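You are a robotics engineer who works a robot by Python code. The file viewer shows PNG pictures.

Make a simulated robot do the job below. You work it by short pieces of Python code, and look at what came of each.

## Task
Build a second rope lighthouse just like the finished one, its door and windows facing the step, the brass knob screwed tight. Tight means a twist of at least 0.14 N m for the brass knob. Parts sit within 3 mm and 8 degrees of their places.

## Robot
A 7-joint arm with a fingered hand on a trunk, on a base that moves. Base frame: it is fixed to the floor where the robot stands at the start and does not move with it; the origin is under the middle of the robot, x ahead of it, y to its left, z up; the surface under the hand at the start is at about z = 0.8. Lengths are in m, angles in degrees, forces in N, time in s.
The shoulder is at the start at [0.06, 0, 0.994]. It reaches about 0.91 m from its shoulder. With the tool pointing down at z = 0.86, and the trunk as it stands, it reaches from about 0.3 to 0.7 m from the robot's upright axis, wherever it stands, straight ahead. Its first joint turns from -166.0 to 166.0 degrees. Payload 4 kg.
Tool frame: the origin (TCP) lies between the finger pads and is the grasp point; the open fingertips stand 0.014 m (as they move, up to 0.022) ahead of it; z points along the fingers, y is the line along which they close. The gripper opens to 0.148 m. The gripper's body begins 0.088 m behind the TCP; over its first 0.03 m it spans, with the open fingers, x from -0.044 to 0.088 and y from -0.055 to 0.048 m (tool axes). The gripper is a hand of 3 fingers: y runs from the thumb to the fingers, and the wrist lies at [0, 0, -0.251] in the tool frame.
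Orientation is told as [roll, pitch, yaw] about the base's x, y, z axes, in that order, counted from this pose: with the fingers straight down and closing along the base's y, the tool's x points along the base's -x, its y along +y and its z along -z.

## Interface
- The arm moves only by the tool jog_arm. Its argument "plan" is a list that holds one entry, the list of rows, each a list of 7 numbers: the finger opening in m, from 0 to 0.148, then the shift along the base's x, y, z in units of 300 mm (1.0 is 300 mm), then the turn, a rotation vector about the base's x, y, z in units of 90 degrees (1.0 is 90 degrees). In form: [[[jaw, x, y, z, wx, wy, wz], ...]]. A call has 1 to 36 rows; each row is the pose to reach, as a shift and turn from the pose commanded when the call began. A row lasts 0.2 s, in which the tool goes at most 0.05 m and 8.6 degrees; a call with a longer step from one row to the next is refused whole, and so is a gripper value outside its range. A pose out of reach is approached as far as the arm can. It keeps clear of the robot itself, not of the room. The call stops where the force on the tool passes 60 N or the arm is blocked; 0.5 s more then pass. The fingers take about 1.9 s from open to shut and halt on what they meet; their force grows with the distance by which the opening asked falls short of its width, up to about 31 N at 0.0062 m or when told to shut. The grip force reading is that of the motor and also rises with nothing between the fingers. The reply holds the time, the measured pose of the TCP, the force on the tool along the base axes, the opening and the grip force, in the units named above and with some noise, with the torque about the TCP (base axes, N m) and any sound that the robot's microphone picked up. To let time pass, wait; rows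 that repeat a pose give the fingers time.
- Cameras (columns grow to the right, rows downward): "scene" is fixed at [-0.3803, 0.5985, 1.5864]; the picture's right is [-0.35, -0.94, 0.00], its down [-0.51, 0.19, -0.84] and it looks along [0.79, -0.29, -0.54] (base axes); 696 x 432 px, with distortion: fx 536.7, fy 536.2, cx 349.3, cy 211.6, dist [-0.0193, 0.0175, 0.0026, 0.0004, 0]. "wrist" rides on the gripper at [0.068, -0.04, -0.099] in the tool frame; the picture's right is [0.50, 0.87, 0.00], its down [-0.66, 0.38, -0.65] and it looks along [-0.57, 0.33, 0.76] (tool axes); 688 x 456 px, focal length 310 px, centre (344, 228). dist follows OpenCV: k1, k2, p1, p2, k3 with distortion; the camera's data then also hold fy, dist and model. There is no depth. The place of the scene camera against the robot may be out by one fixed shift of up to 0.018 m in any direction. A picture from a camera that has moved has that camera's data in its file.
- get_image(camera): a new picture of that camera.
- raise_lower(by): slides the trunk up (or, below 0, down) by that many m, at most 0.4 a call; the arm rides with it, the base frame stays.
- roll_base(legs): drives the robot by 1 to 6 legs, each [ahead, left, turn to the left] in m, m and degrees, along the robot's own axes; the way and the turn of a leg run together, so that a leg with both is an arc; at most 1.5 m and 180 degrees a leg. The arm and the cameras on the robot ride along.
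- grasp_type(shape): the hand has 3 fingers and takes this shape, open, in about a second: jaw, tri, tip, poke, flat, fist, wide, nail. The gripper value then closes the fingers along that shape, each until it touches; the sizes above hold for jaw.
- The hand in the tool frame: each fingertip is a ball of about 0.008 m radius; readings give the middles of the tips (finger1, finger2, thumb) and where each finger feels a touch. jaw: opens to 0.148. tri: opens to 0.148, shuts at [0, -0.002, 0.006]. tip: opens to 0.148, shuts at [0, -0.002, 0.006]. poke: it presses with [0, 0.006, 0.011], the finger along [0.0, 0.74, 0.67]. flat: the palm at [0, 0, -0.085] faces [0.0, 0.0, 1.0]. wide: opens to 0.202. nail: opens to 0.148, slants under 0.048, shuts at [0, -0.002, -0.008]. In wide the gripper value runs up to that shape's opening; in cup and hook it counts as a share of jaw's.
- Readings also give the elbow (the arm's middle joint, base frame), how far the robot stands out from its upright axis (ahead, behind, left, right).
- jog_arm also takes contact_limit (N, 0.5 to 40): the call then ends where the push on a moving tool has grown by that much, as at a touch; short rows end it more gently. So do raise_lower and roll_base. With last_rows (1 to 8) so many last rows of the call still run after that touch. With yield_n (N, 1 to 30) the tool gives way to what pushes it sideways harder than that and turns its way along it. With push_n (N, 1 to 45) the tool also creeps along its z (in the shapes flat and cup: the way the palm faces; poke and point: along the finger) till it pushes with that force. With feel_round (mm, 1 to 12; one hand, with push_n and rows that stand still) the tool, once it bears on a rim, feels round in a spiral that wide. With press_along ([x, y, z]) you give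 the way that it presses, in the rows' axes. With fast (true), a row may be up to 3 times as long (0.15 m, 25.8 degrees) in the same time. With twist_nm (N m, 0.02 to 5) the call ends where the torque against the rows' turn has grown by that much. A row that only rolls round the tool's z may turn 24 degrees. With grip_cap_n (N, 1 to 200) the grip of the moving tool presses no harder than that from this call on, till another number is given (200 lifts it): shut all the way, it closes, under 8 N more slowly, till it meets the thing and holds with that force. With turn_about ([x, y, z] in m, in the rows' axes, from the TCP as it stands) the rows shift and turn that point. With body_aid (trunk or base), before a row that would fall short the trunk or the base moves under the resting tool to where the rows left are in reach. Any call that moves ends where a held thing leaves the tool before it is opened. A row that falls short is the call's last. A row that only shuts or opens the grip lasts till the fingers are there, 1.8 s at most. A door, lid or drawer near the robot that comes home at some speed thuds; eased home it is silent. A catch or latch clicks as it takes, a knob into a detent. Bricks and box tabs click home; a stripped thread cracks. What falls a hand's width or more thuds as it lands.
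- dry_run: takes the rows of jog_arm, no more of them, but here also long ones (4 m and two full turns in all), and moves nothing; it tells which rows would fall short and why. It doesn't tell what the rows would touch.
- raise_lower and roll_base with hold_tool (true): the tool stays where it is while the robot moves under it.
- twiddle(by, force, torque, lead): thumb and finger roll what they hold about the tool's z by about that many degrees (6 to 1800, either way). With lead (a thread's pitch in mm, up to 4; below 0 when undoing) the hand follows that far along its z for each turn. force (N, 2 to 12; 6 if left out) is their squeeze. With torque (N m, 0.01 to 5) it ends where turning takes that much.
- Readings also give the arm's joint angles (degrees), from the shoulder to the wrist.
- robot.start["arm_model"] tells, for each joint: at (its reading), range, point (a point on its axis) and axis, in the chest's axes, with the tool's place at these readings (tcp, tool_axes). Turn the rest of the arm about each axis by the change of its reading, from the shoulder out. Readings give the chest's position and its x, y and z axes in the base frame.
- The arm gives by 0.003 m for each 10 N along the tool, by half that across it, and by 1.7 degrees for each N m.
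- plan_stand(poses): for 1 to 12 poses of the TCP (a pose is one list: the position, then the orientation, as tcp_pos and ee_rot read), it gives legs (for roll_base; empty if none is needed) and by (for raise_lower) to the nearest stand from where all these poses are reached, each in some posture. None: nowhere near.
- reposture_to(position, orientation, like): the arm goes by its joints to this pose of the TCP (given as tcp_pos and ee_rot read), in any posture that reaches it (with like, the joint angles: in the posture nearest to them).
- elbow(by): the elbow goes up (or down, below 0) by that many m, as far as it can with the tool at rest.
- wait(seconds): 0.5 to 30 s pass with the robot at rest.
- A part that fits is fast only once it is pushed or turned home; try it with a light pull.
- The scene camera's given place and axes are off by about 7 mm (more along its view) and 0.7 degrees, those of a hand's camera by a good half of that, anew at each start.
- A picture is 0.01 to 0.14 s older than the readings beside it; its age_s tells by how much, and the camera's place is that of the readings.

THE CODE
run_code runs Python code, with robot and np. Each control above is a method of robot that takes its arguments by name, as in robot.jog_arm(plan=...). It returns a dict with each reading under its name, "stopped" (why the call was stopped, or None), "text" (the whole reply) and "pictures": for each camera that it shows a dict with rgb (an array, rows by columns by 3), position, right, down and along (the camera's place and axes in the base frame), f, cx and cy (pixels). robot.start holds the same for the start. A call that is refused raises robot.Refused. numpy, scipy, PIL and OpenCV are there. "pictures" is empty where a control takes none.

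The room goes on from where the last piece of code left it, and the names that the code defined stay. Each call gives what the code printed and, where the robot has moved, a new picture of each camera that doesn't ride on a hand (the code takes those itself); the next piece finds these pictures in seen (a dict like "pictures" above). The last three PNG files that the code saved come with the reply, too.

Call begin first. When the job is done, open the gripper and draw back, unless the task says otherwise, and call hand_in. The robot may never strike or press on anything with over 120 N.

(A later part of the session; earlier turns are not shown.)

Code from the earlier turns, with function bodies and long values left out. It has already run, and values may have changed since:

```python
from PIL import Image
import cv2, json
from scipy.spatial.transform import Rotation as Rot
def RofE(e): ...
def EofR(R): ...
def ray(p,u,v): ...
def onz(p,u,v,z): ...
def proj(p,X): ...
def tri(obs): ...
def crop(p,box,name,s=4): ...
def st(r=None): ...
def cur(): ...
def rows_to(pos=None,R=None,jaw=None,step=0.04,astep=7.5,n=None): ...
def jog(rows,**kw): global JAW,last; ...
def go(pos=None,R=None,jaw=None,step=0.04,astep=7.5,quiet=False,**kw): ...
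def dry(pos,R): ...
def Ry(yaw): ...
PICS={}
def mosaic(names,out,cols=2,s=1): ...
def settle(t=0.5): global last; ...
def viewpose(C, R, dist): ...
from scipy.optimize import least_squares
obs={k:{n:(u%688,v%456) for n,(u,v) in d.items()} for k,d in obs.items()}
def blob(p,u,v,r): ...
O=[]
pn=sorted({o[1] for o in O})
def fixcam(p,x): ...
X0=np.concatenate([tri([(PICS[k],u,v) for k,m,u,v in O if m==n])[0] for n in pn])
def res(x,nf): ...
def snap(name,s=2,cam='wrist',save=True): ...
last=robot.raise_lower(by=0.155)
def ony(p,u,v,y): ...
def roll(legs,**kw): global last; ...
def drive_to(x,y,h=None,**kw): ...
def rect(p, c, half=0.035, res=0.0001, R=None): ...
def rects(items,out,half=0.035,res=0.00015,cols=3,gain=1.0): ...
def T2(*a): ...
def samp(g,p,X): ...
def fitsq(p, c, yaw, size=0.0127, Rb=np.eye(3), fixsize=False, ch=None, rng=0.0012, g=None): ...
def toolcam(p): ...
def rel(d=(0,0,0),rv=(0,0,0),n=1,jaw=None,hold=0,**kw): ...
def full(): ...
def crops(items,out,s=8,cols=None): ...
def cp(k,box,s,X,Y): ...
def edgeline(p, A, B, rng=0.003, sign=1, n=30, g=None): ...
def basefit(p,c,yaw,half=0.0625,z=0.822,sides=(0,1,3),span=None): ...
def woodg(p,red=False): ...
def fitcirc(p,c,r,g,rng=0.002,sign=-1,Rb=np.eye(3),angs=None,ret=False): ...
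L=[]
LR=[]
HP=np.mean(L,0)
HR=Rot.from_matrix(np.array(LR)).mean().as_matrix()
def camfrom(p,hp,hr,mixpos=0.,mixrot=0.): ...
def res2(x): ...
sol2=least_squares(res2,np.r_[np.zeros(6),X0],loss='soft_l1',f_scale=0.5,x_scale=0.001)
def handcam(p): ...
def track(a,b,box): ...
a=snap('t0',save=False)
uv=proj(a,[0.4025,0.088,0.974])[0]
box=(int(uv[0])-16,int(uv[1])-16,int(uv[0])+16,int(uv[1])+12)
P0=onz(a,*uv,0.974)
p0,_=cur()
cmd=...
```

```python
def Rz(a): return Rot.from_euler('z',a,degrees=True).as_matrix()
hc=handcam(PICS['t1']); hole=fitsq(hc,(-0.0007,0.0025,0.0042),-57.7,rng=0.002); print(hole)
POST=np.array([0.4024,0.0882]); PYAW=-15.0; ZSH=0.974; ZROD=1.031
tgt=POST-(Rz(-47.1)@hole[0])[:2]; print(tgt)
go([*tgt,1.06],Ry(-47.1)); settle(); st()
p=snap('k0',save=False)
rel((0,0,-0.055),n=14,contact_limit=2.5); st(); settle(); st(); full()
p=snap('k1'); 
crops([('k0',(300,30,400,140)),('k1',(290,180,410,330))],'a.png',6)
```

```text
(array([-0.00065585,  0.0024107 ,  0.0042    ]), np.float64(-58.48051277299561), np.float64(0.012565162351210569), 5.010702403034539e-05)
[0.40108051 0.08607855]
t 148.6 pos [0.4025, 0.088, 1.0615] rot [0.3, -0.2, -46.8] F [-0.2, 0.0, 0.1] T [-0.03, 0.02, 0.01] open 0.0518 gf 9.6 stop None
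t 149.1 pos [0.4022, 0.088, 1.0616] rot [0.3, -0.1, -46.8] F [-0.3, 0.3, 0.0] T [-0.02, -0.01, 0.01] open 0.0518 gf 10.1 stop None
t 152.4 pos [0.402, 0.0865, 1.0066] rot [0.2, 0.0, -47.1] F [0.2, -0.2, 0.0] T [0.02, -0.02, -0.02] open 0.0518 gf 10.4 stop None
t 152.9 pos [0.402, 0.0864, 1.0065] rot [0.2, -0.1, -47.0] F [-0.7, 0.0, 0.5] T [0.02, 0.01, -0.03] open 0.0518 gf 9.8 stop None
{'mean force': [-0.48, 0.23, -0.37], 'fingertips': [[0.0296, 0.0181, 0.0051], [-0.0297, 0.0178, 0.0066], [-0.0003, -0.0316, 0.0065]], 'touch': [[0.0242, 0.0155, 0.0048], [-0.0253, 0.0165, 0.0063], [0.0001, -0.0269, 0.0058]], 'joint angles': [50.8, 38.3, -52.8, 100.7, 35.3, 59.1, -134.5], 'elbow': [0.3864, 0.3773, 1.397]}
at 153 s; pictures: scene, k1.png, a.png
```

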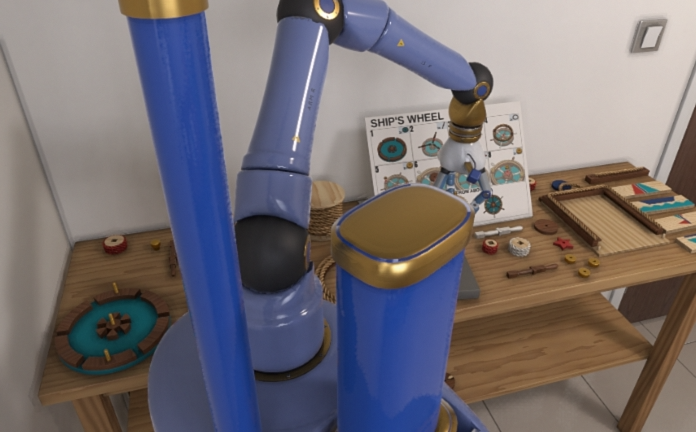

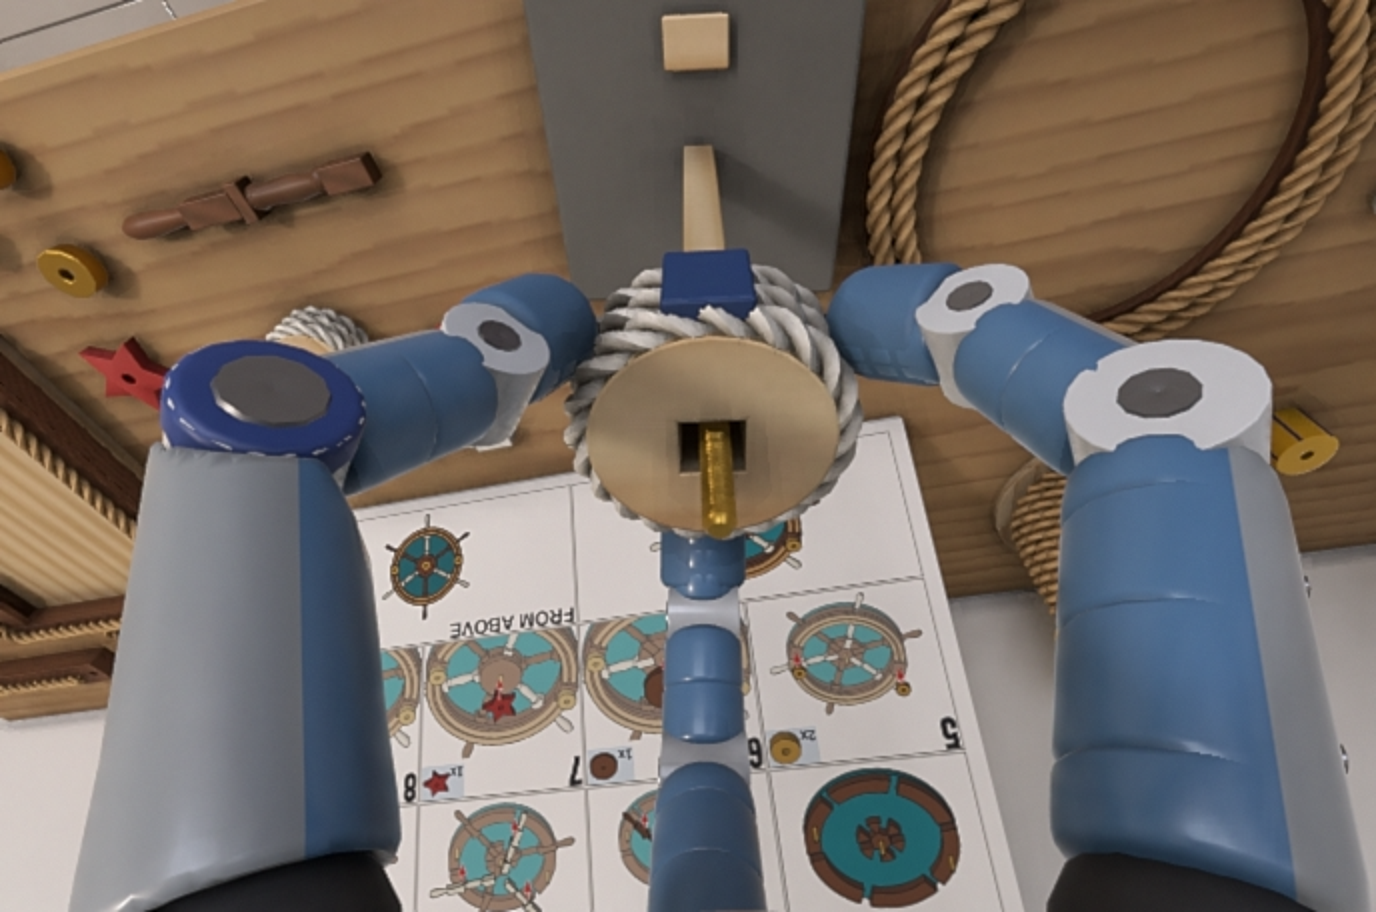

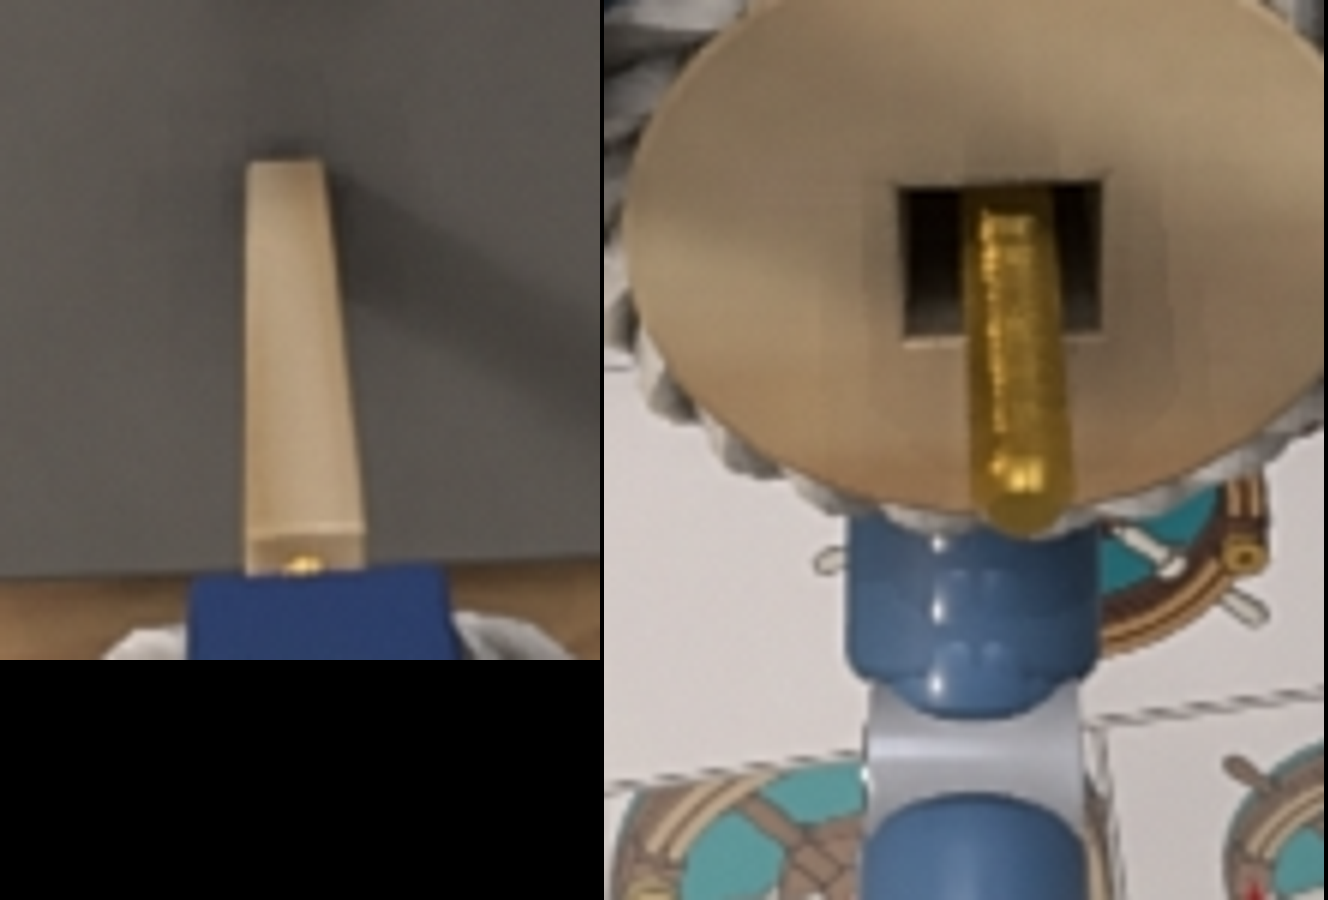

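```python
hc=handcam(PICS['k1']); rt=onz(hc,290+419/6-.5,180+505/6-.5,ZROD-1.0065); print('rod in hand',rt, 'offset world',Rz(-47)@(rt-hole[0]))
rel((0.0,0.0,-0.022),n=22,contact_limit=2.0); st(); settle(); st(); full()
p=snap('k2',save=False)
crops([('k1',(290,180,410,330)),('k2',(290,180,410,330))],'a.png',6)
```

```text
rod in hand [-0.00039549  0.00325579  0.0245    ] offset world [0.00079562 0.00038594 0.0203    ]
t 157.6 pos [0.4016, 0.0863, 0.9843] rot [0.2, 0.0, -47.0] F [-0.4, 0.2, -0.7] T [0.03, 0.0, -0.02] open 0.0517 gf 10.0 stop None
t 158.1 pos [0.4015, 0.0863, 0.9844] rot [0.3, 0.0, -46.9] F [0.6, 0.3, -0.6] T [0.02, -0.01, -0.01] open 0.0517 gf 9.8 stop None
{'mean force': [-0.51, 0.27, -0.01], 'fingertips': [[0.0295, 0.0174, 0.0063], [-0.0297, 0.0178, 0.0066], [-0.0003, -0.0316, 0.0065]], 'touch': [[0.0258, 0.016, 0.0068], [-0.0245, 0.0163, 0.0055], [0.0, -0.0253, 0.0066]], 'joint angles': [51.3, 40.8, -52.1, 101.8, 38.2, 56.9, -136.6], 'elbow': [0.3953, 0.373, 1.39]}
at 158 s; pictures: scene, a.png
```

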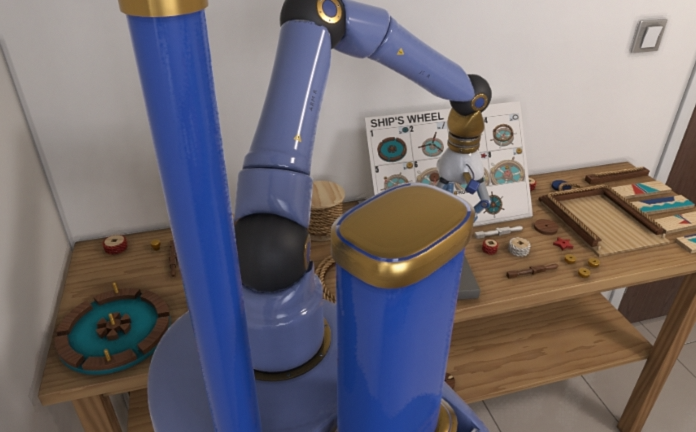

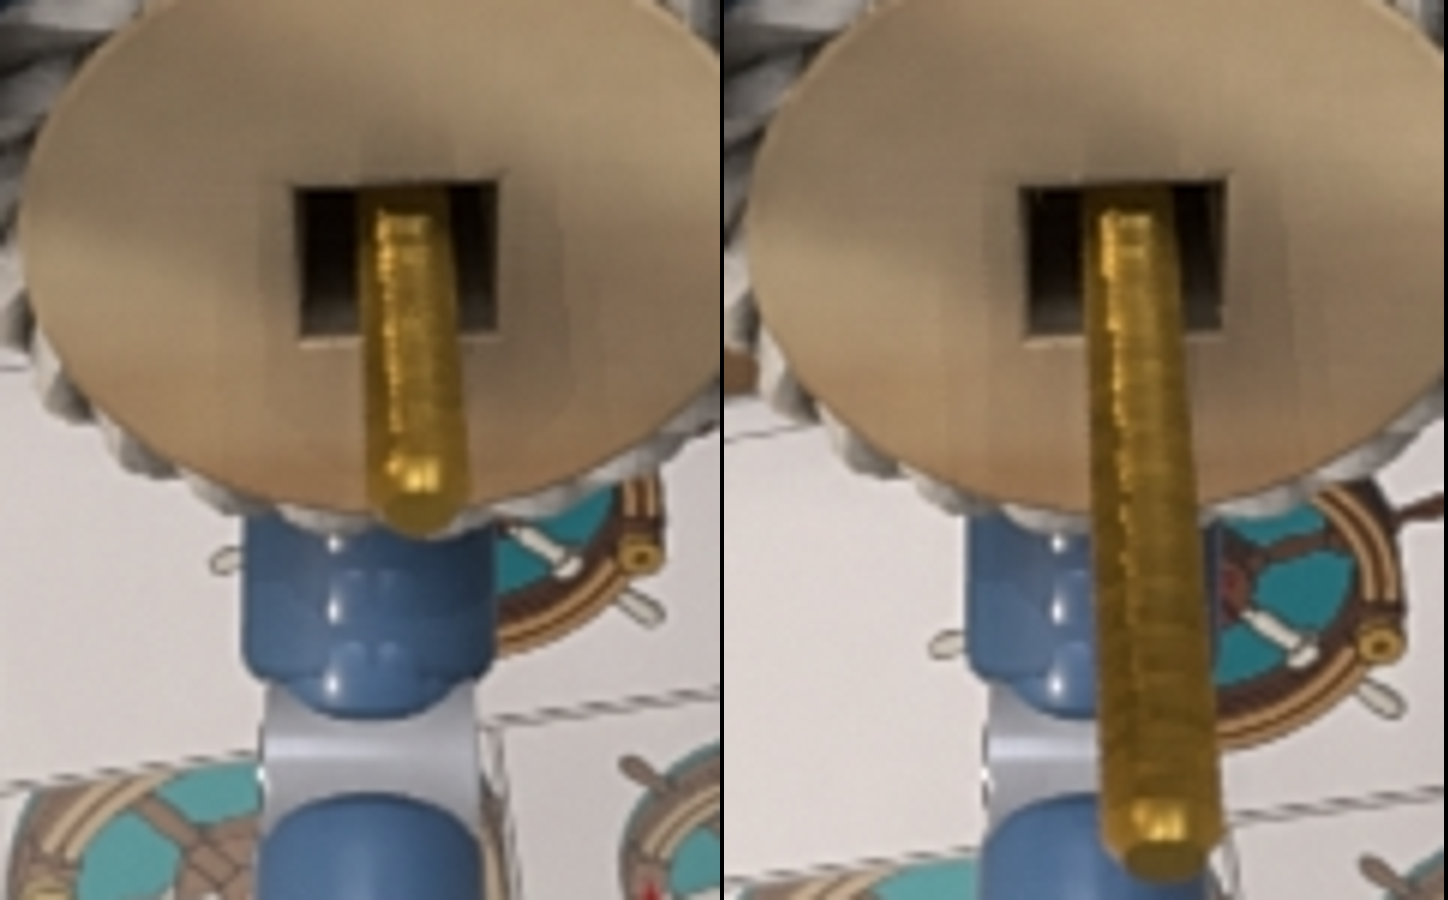

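```python
rel((0.0,0.0,-0.033),n=22,contact_limit=2.5); st(); settle(); st(); full()
p=snap('k3')
```

```text
t 162.8 pos [0.4022, 0.0855, 0.9522] rot [0.3, 0.0, -46.9] F [-0.3, -0.2, 0.6] T [-0.01, -0.02, -0.02] open 0.0518 gf 9.6 stop None
t 163.3 pos [0.4022, 0.0855, 0.9522] rot [0.3, 0.0, -46.9] F [-0.3, 0.8, 0.2] T [-0.01, 0.03, 0.0] open 0.0518 gf 10.3 stop None
{'mean force': [-0.54, 0.12, 0.01], 'fingertips': [[0.0293, 0.0179, 0.0048], [-0.0297, 0.0178, 0.0066], [-0.0003, -0.0316, 0.0065]], 'touch': [[0.0254, 0.0165, 0.0048], [-0.025, 0.0158, 0.0059], [-0.0005, -0.0259, 0.0057]], 'joint angles': [53.4, 43.5, -48.8, 103.1, 40.8, 52.8, -138.4], 'elbow': [0.403, 0.3611, 1.3769]}
at 163 s; pictures: scene, k3.png
```

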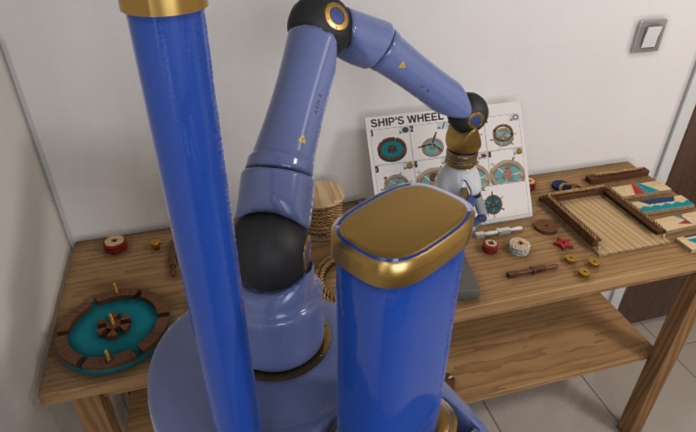

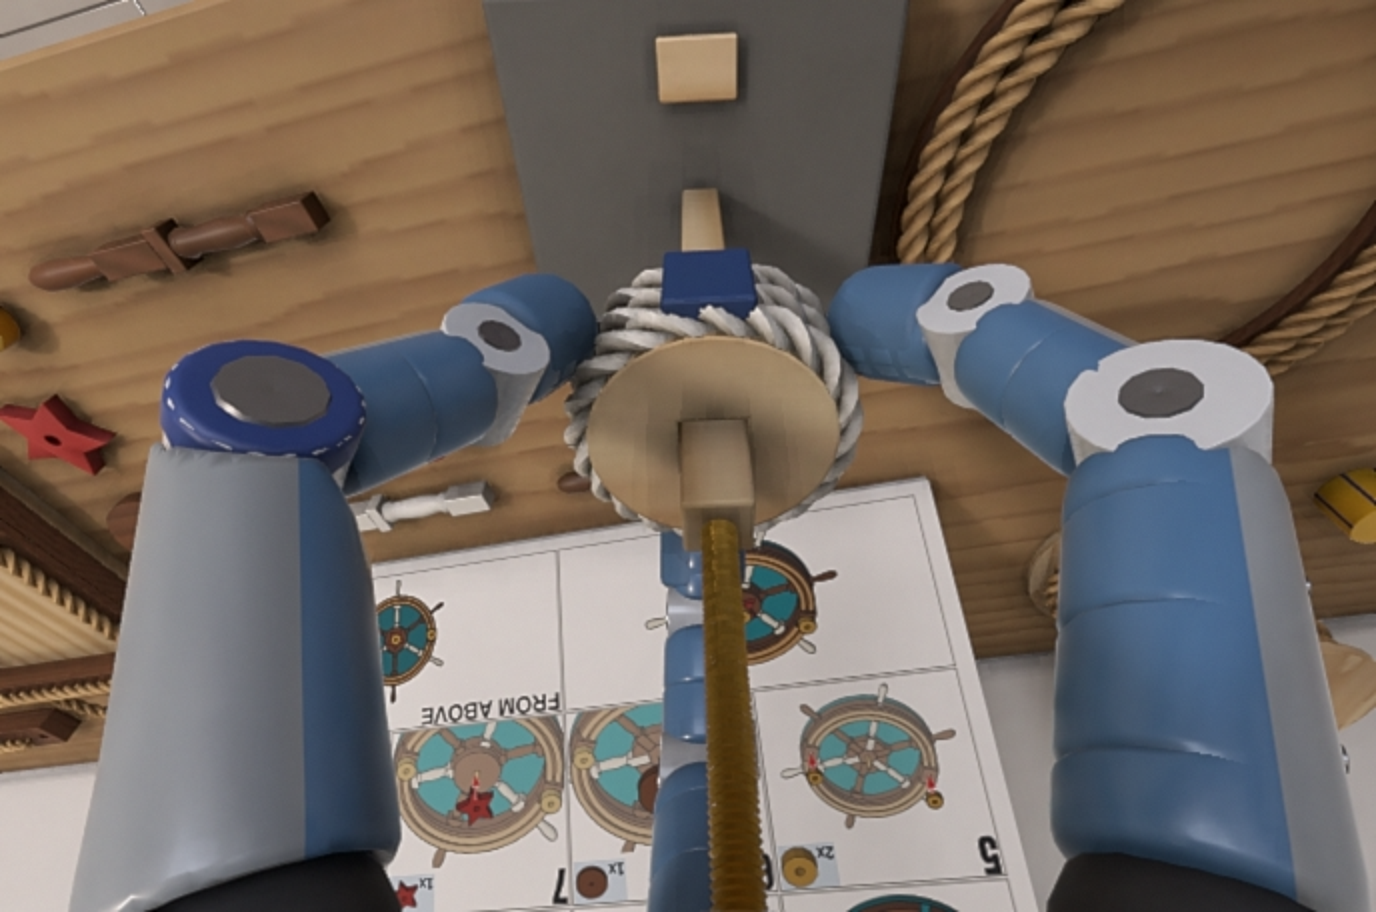

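```python
rel((0.0,0.0,-0.004),n=4,contact_limit=2.0); st()
rel(jaw=0.066,hold=3); st(); print(last['text'])
settle(); p=snap('k4')
```

```text
t 164.4 pos [0.4013, 0.086, 0.9465] rot [0.2, 0.0, -46.9] F [1.0, 0.6, 0.2] T [0.01, 0.0, 0.01] open 0.0518 gf 10.1 stop None
t 166.2 pos [0.4013, 0.086, 0.9465] rot [0.3, 0.0, -46.9] F [0.7, -0.4, -0.4] T [0.0, 0.04, 0.02] open 0.0656 gf 0.0 stop None
clock: 166.2
tcp_pos: [0.4013, 0.086, 0.9465]
ee_rot: [0.3, 0.0, -46.9]
contact_force: [0.7, -0.4, -0.4]
mean force: [0.04, 0.01, -0.09]
wrist_torque: [0.0, 0.04, 0.02]
opening: 0.0656
grasp_force: 0.0
shape: jaw
fingertips: [[0.0358, 0.0195, 0.006], [-0.0351, 0.0207, 0.0058], [0.0002, -0.0406, 0.006]]
joint angles: [53.7, 43.8, -48.4, 103.1, 41.1, 52.4, -138.6]
elbow: [0.4024, 0.3603, 1.3726]
joints allow a turn about the tool's z of: [330.0, -110.0]
trunk travel left (down, up): [-0.582, 0.008]
robot x, y, heading: [0.1399, 0.4763, 25.4]
stands out: [0.261, 0.337, 0.331, 0.522]
chest position: [0.1412, 0.4774, 1.149]
chest axes: [[0.9042, 0.4272, 0.0], [-0.4272, 0.9042, 0.0001], [0.0, -0.0001, 1.0]]
heard: thud
at 167 s; pictures: scene, k4.png
```

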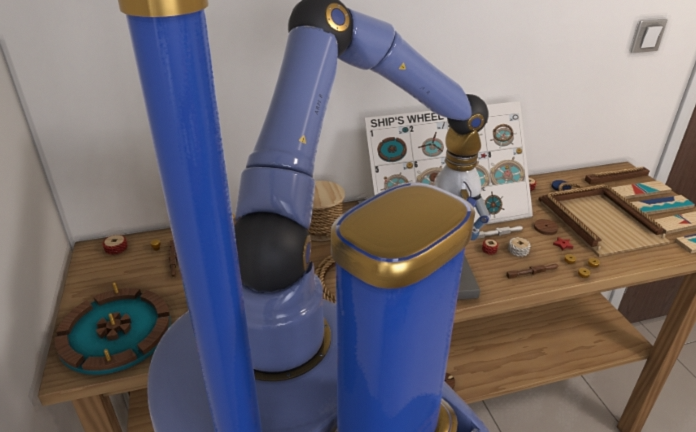

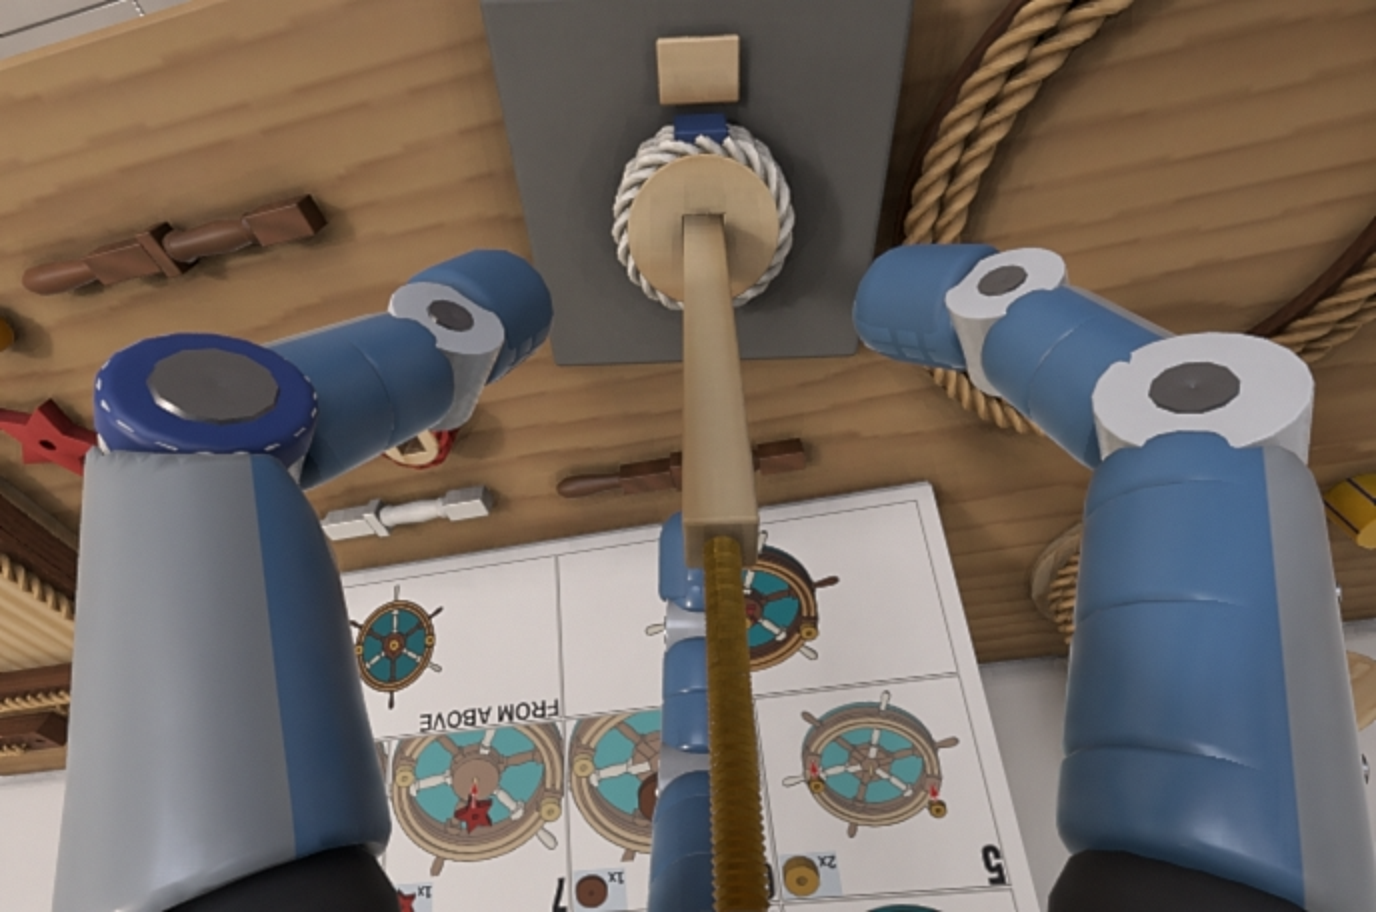

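```python
p=PICS['k4']
for z in(0.844,0.848):
    cc=fitcirc(p,onz(p,704/2,232/2,z),0.0243,woodg(p),angs=np.arange(20,310,6)); print(z,cc)
    print(basefit(p,(0.402,0.088),-15,z=z-0.022,span={1:(-0.05,0.03),3:(-0.03,0.05),0:(0.02,0.05)}))
rel((0,0,0.13),n=6); st()
go([0.42,0.25,1.10],Ry(10))
go([0.44,0.33,1.02],Ry(60)); settle(); snap('m0'); full()
```

```text
0.844 (array([0.40390603, 0.08845102, 0.844     ]), np.float64(0.024530181827291168), 0.00026236214531284534)
{0: (0.0623, -14.96, 6e-05), 1: (0.0645, -13.33, 0.00128), 3: (0.0622, -16.43, 0.00176)}
0.848 (array([0.40238917, 0.08879457, 0.848     ]), np.float64(0.024037230572354195), 0.0002976388473249867)
{0: (0.0598, -14.99, 6e-05), 1: (0.0635, -12.96, 0.00195), 3: (0.0609, -15.77, 0.00227)}
t 168.4 pos [0.401, 0.086, 1.0786] rot [0.0, -0.3, -47.0] F [-0.2, -0.4, 0.2] T [-0.02, -0.02, 0.0] open 0.0656 gf 0.0 stop None
t 170.6 pos [0.4211, 0.2517, 1.0977] rot [-0.1, 0.0, 10.3] F [0.6, 0.4, -0.5] T [0.0, 0.0, 0.02] open 0.0656 gf 0.1 stop None
t 174.2 pos [0.4401, 0.3297, 1.0218] rot [0.0, 0.2, 59.8] F [-0.2, -0.8, 0.1] T [0.03, -0.02, 0.03] open 0.0656 gf 0.1 stop None
{'mean force': [-0.39, 0.01, -0.08], 'fingertips': [[0.0358, 0.0195, 0.006], [-0.0351, 0.0207, 0.0058], [0.0002, -0.0406, 0.006]], 'joint angles': [133.2, 9.2, 76.6, 134.1, -13.0, 44.4, -171.8], 'elbow': [0.2107, 0.4344, 1.4784]}
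at 175 s; pictures: scene, m0.png
```

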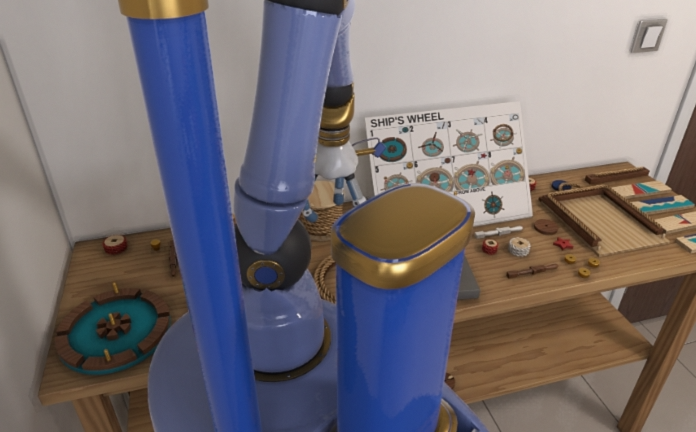

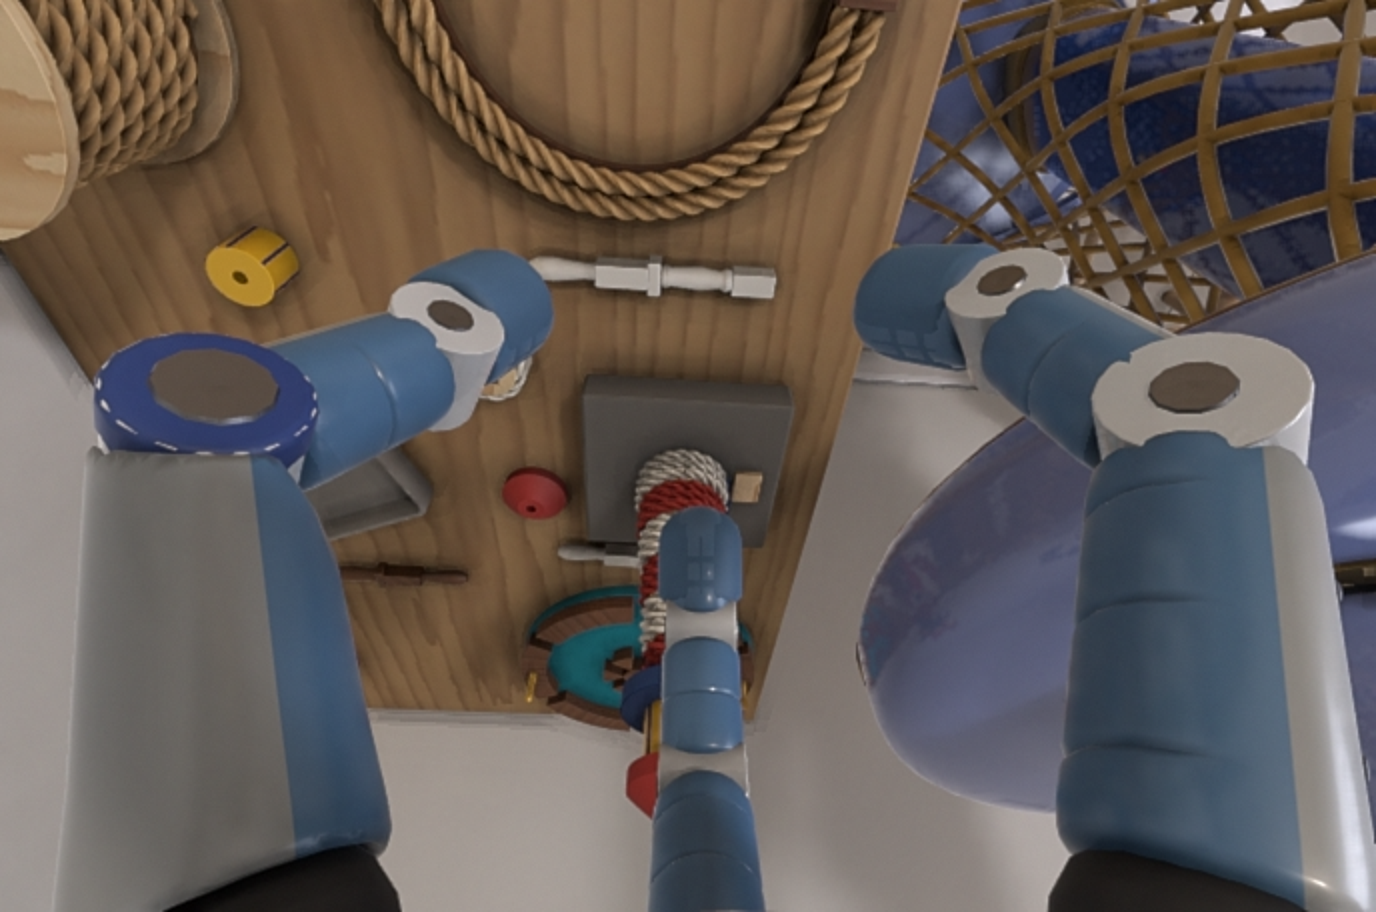

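```python
go([0.46,0.33,1.02],Ry(42),jaw=0.12); settle(); snap('m1'); full()
p=PICS['m1']; M=np.array([0.447,0.527])
d=M-p['position'][:2]; d/=np.linalg.norm(d); t=np.array([d[1],-d[0],0])
s=np.arange(-0.07,0.07,0.0003); zz=np.arange(1.06,0.79,-0.0003)
X=np.array([M[0],M[1],0])+s[None,:,None]*t+zz[:,None,None]*np.array([0,0,1.])
uv=proj(p,X.reshape(-1,3)).reshape(len(zz),len(s),2).astype(np.float32); im=cv2.remap(p['rgb'],uv[...,0],uv[...,1],cv2.INTER_CUBIC)
for z in np.arange(0.80,1.06,0.01):
    y=int((1.06-z)/0.0003); cv2.line(im,(0,y),(20,y),(0,255,0),1); cv2.putText(im,'%.2f'%z,(22,y+4),0,0.4,(0,255,0),1)
Image.fromarray(im).save('a.png')
```

```text
t 175.8 pos [0.4596, 0.3286, 1.0185] rot [0.1, 0.2, 42.2] F [0.0, 0.6, -0.1] T [-0.03, -0.02, -0.01] open 0.1173 gf 0.0 stop None
{'mean force': [0.03, 0.34, 0.08], 'fingertips': [[0.0593, 0.0343, 0.0065], [-0.0573, 0.0336, 0.0064], [0.0001, -0.0677, 0.0053]], 'joint angles': [120.8, 12.1, 67.1, 131.2, -16.0, 45.3, -149.8], 'elbow': [0.22, 0.4126, 1.4722]}
at 176 s; pictures: scene, m1.png, a.png
```

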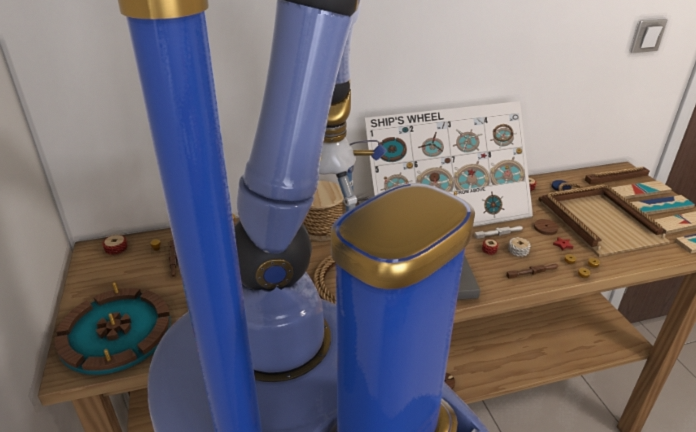

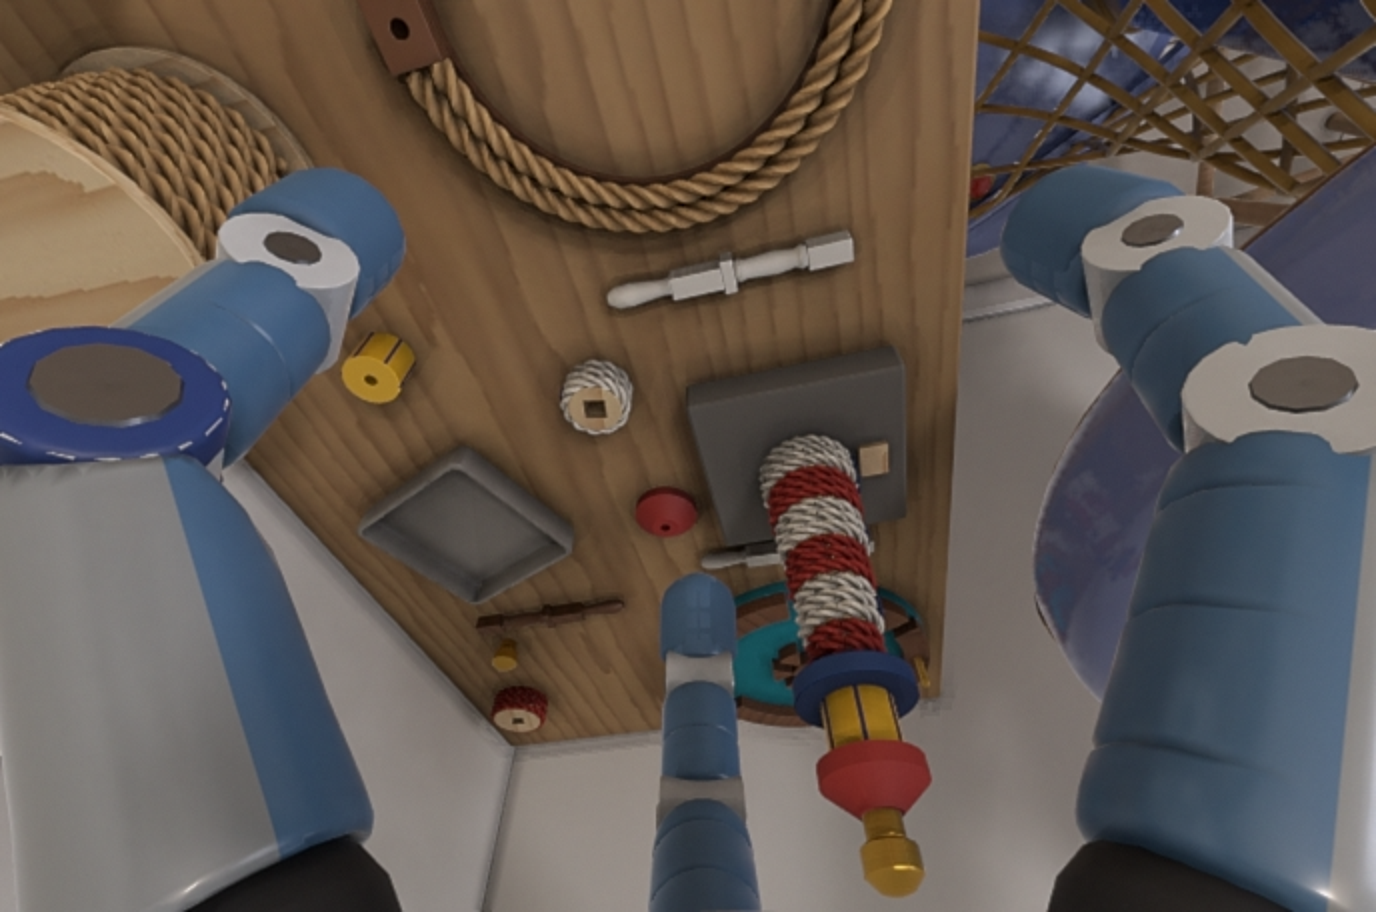

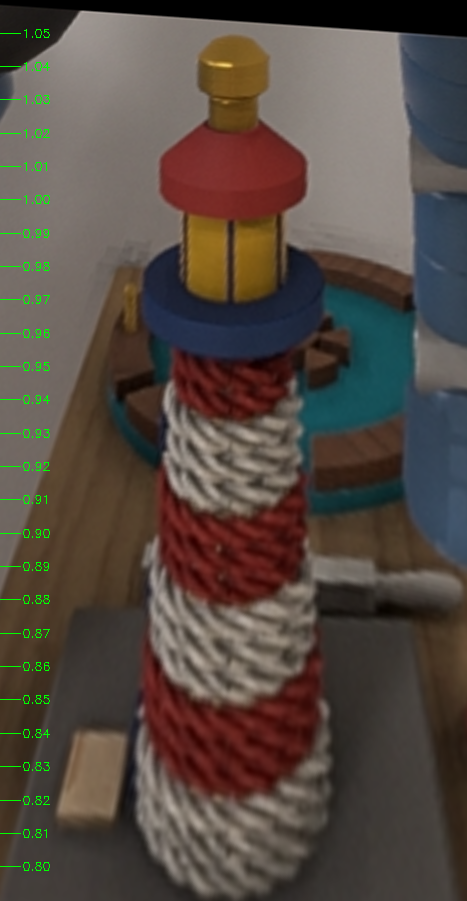

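```python
go([0.50,0.38,1.17],Ry(10),jaw=0.07); full()
go([0.56,0.55,1.15],Ry(10)); full()
dry([0.776,0.769,0.818],Ry(12)); dry([0.776,0.769,0.92],Ry(12))
```

```text
t 177.8 pos [0.4992, 0.3798, 1.1713] rot [0.2, -0.2, 9.8] F [0.5, -0.7, -0.1] T [0.04, 0.04, -0.02] open 0.0665 gf 0.1 stop None
{'fingertips': [[0.0326, 0.0184, 0.0056], [-0.0351, 0.0195, 0.005], [0.0001, -0.042, 0.005]], 'joint angles': [125.8, -16.0, 66.5, 112.6, 15.5, 74.5, -139.1], 'elbow': [0.2447, 0.5707, 1.4744], "joints allow a turn about the tool's z of": [350.0, -40.0]}
t 180.0 pos [0.559, 0.5487, 1.1488] rot [-0.1, 0.0, 9.8] F [0.2, 0.1, 0.0] T [0.01, 0.0, -0.04] open 0.0692 gf 0.0 stop None
{'fingertips': [[0.0373, 0.0207, 0.0056], [-0.0371, 0.0205, 0.0063], [0.0001, -0.0428, 0.0057]], 'joint angles': [123.6, -26.7, 85.9, 108.3, 27.4, 75.4, -120.2], 'elbow': [0.2499, 0.6456, 1.4486], "joints allow a turn about the tool's z of": [330.0, -70.0]}
would fall short: row 8 (row 8: joint 1, 2 at its end (1 is at the shoulder); short by 0.004 m and 0.0 degrees; another posture of the arm reaches the last pose; with body_aid the robot looks for a place from which the rows are in reach)
fingertips at the last pose, as now bent (base frame): [[0.737, 0.783, 0.812], [0.809, 0.799, 0.812], [0.786, 0.728, 0.812]]
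every row is in reach
fingertips at the last pose, as now bent (base frame): [[0.737, 0.783, 0.914], [0.809, 0.799, 0.914], [0.786, 0.728, 0.914]]
at 180 s; pictures: scene
```

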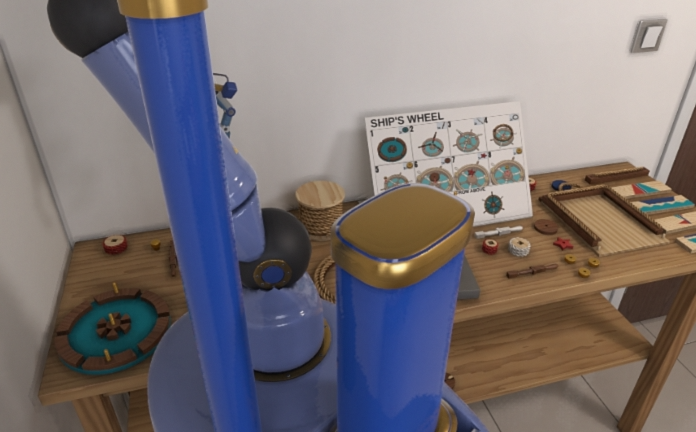

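```python
go([0.51,0.50,1.19],Ry(10))
last=robot.reposture_to(position=[0.52,0.52,1.19],orientation=[0,0,10],like=[10,0,0,105,0,75,-100]); st(); full()
dry([0.776,0.769,0.818],Ry(12))
```

```text
t 181.1 pos [0.5108, 0.5006, 1.1903] rot [-0.1, -0.2, 10.0] F [-0.1, 0.1, 0.3] T [0.02, 0.03, -0.02] open 0.0692 gf 0.0 stop None
t 184.1 pos [0.5194, 0.5198, 1.1908] rot [-0.1, 0.0, 10.0] F [0.7, -0.5, -0.4] T [-0.02, 0.01, 0.0] open 0.0692 gf 0.1 stop None
{'fingertips': [[0.0373, 0.0207, 0.0056], [-0.0371, 0.0205, 0.0063], [0.0001, -0.0428, 0.0057]], 'joint angles': [15.6, -5.7, -6.2, 110.0, -0.7, 75.7, -96.3], 'elbow': [0.1972, 0.5012, 1.4833]}
every row is in reach
fingertips at the last pose, as now bent (base frame): [[0.736, 0.782, 0.811], [0.808, 0.797, 0.811], [0.786, 0.727, 0.811]]
at 184 s; pictures: scene
```

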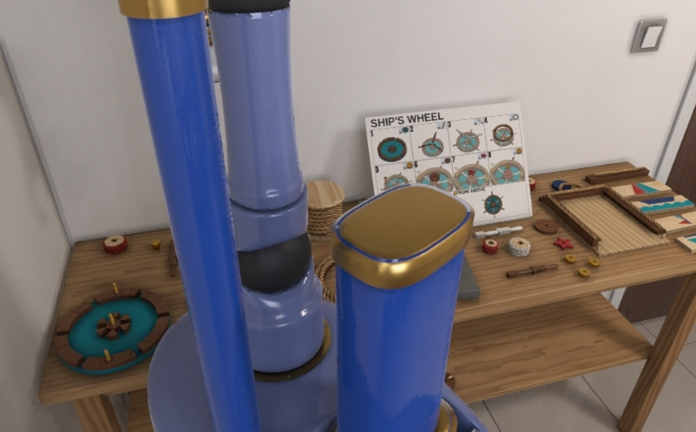

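```python
go([0.66,0.72,1.08],Ry(25))
go([0.73,0.755,0.93],Ry(25)); settle(); p=snap('n0'); full()
c,y,s,e=fitsq(p,(0.776,0.769,0.823),-18,rng=0.003); print(c,y,s,e, fitcirc(p,c,0.0225,woodg(p,True)))
```

```text
t 185.9 pos [0.6606, 0.7207, 1.0776] rot [0.1, 0.0, 25.0] F [0.9, 0.3, 0.6] T [0.03, -0.03, -0.01] open 0.0692 gf 0.1 stop None
t 187.3 pos [0.7301, 0.7534, 0.9307] rot [0.1, 0.1, 25.0] F [0.6, -0.8, -0.4] T [-0.02, 0.01, 0.03] open 0.0692 gf 0.1 stop None
{'mean force': [0.24, -0.32, -0.11], 'fingertips': [[0.0373, 0.0207, 0.0056], [-0.0371, 0.0205, 0.0063], [0.0001, -0.0428, 0.0057]], 'joint angles': [2.3, 53.8, 3.8, 66.9, -3.6, 59.3, -87.9], 'elbow': [0.463, 0.6216, 1.3131]}
[0.77486094 0.76843737 0.823     ] -18.19927277317316 0.012478348534470468 5.889103927382618e-05 (array([0.77480488, 0.76840744, 0.823     ]), np.float64(0.021894791332035816), 6.479157635672526e-05)
at 188 s; pictures: scene, n0.png
```

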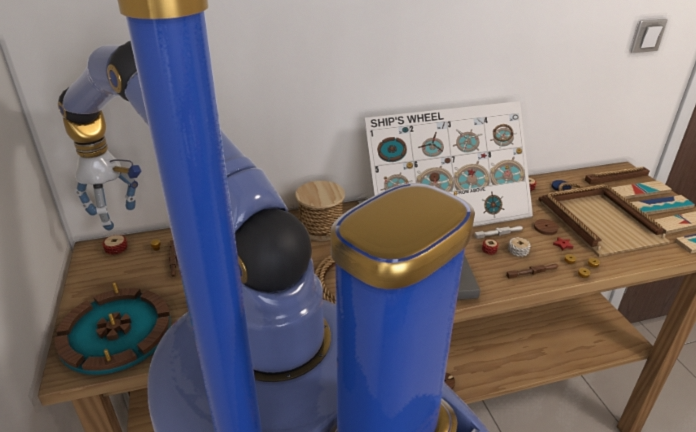

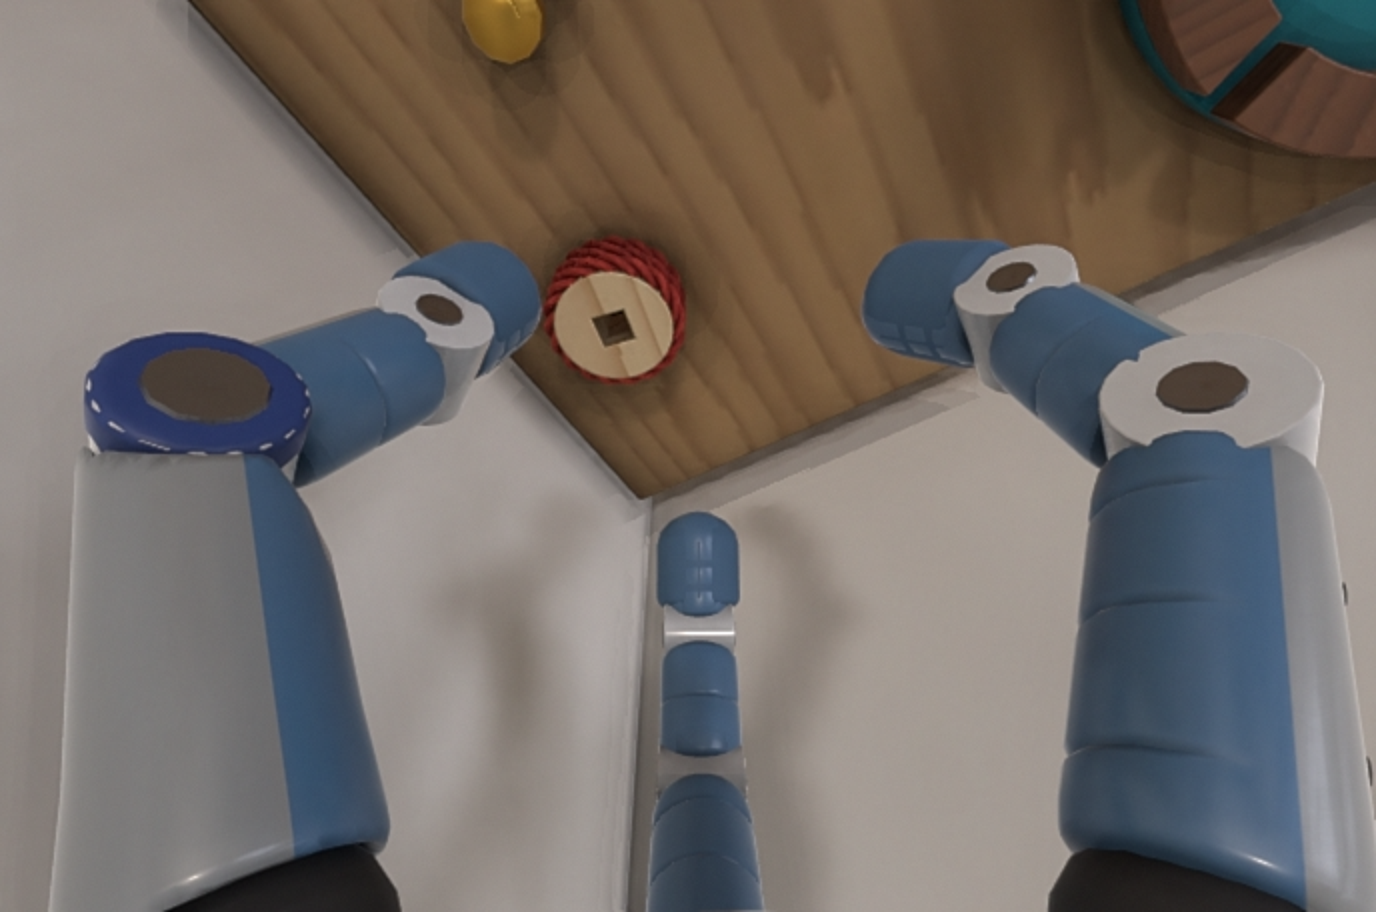

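```python
print([onz(p,u/2,v/2,.8).round(4) for u,v in[(190,0),(410,250),(640,498),(1370,182)]])
print('wall corner',T2(('n0',640,700),('h0',738,660)))
# wall corner as a vertical line from two pictures
def plane(k,a,b):
    o,d1=ray(PICS[k],a[0]/2,a[1]/2);_,d2=ray(PICS[k],b[0]/2,b[1]/2); d=(d1+d2)[:2]; n=np.array([-d[1],d[0]]); n/=np.linalg.norm(n); return n,n@o[:2]
PL=[plane('n0',(649,520),(630,900)),plane('h0',(736,570),(742,700)),plane('g0',(784,530),(843,900)),plane('f2',(1022,652),(1075,760)),plane('h1',(1146,395),(1146,396))]
print(np.linalg.lstsq(np.array([a for a,b in PL[:4]]),np.array([b for a,b in PL[:4]]),rcond=None)[0])
sc=snap('sc2',cam='scene',save=False); crop(sc,(30,50,190,270),'a.png',5)
print(proj(sc,last['tcp_pos']), np.linalg.norm(np.array(last['tcp_pos'])+[0,0,.12]-sc['position']))
```

```text
[array([0.8171, 0.6215, 0.8   ]), array([0.8259, 0.708 , 0.8   ]), array([0.8363, 0.8612, 0.8   ]), array([0.5304, 0.8868, 0.8   ])]
wall corner (array([0.8193732 , 0.8571934 , 0.89932125]), [array([  7.3, -20.9]), array([-1.4, 15.5])])
[0.8391405  0.87392172]
[[110.04940236 217.68209467]] 1.2425330619343697
at 188 s; pictures: a.png
```

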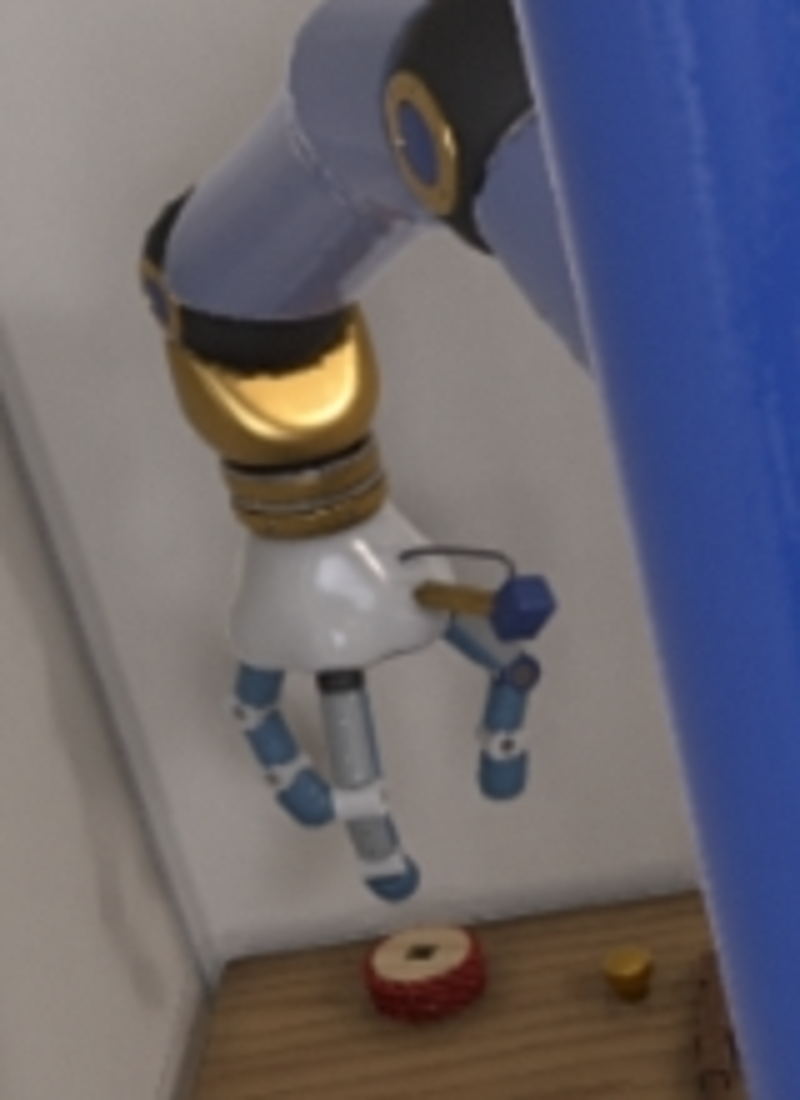

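```python
hc=handcam(PICS['k2']); print('rod in hand k2',onz(hc,290+440/6-.5,180+860/6-.5,ZROD-0.9844)-hole[0])
RG=Rot.from_euler('y',-5,degrees=True).as_matrix()@Ry(25)
go([0.75,0.765,0.87],RG,jaw=0.066)
go([0.7745,0.7684,0.855],RG,step=0.005,contact_limit=3); settle(); st(); p=snap('n1'); full()
c,y,s,e=fitsq(p,c,-18,rng=0.003); print(c,y,s,e, fitcirc(p,c,0.022,woodg(p,True)))
```

```text
rod in hand k2 [0.00066406 0.0011955  0.0424    ]
t 188.7 pos [0.7492, 0.7655, 0.87] rot [-2.3, -4.4, 25.2] F [-0.2, 0.2, -0.2] T [0.04, -0.04, 0.02] open 0.0653 gf 0.0 stop None
t 190.4 pos [0.7739, 0.7684, 0.8556] rot [-2.3, -4.5, 25.2] F [0.1, -1.0, 0.3] T [-0.03, 0.0, 0.03] open 0.0653 gf 0.1 stop None
t 190.9 pos [0.7741, 0.7683, 0.8556] rot [-2.3, -4.5, 25.2] F [-0.7, 0.0, 0.1] T [0.02, -0.03, 0.0] open 0.0653 gf 0.0 stop None
{'mean force': [0.04, 0.22, 0.19], 'fingertips': [[0.0368, 0.0201, 0.0064], [-0.0347, 0.0196, 0.0062], [0.0004, -0.041, 0.0063]], 'joint angles': [1.0, 66.8, 2.6, 55.2, -5.7, 53.6, -86.7], 'elbow': [0.4898, 0.6386, 1.245]}
[0.77685366 0.7679913  0.823     ] -18.035594439535565 0.012646885702496821 4.120273775184613e-05 (array([0.77684308, 0.76802521, 0.823     ]), np.float64(0.02189235182342685), 3.3812336236832465e-05)
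at 191 s; pictures: scene, n1.png
```

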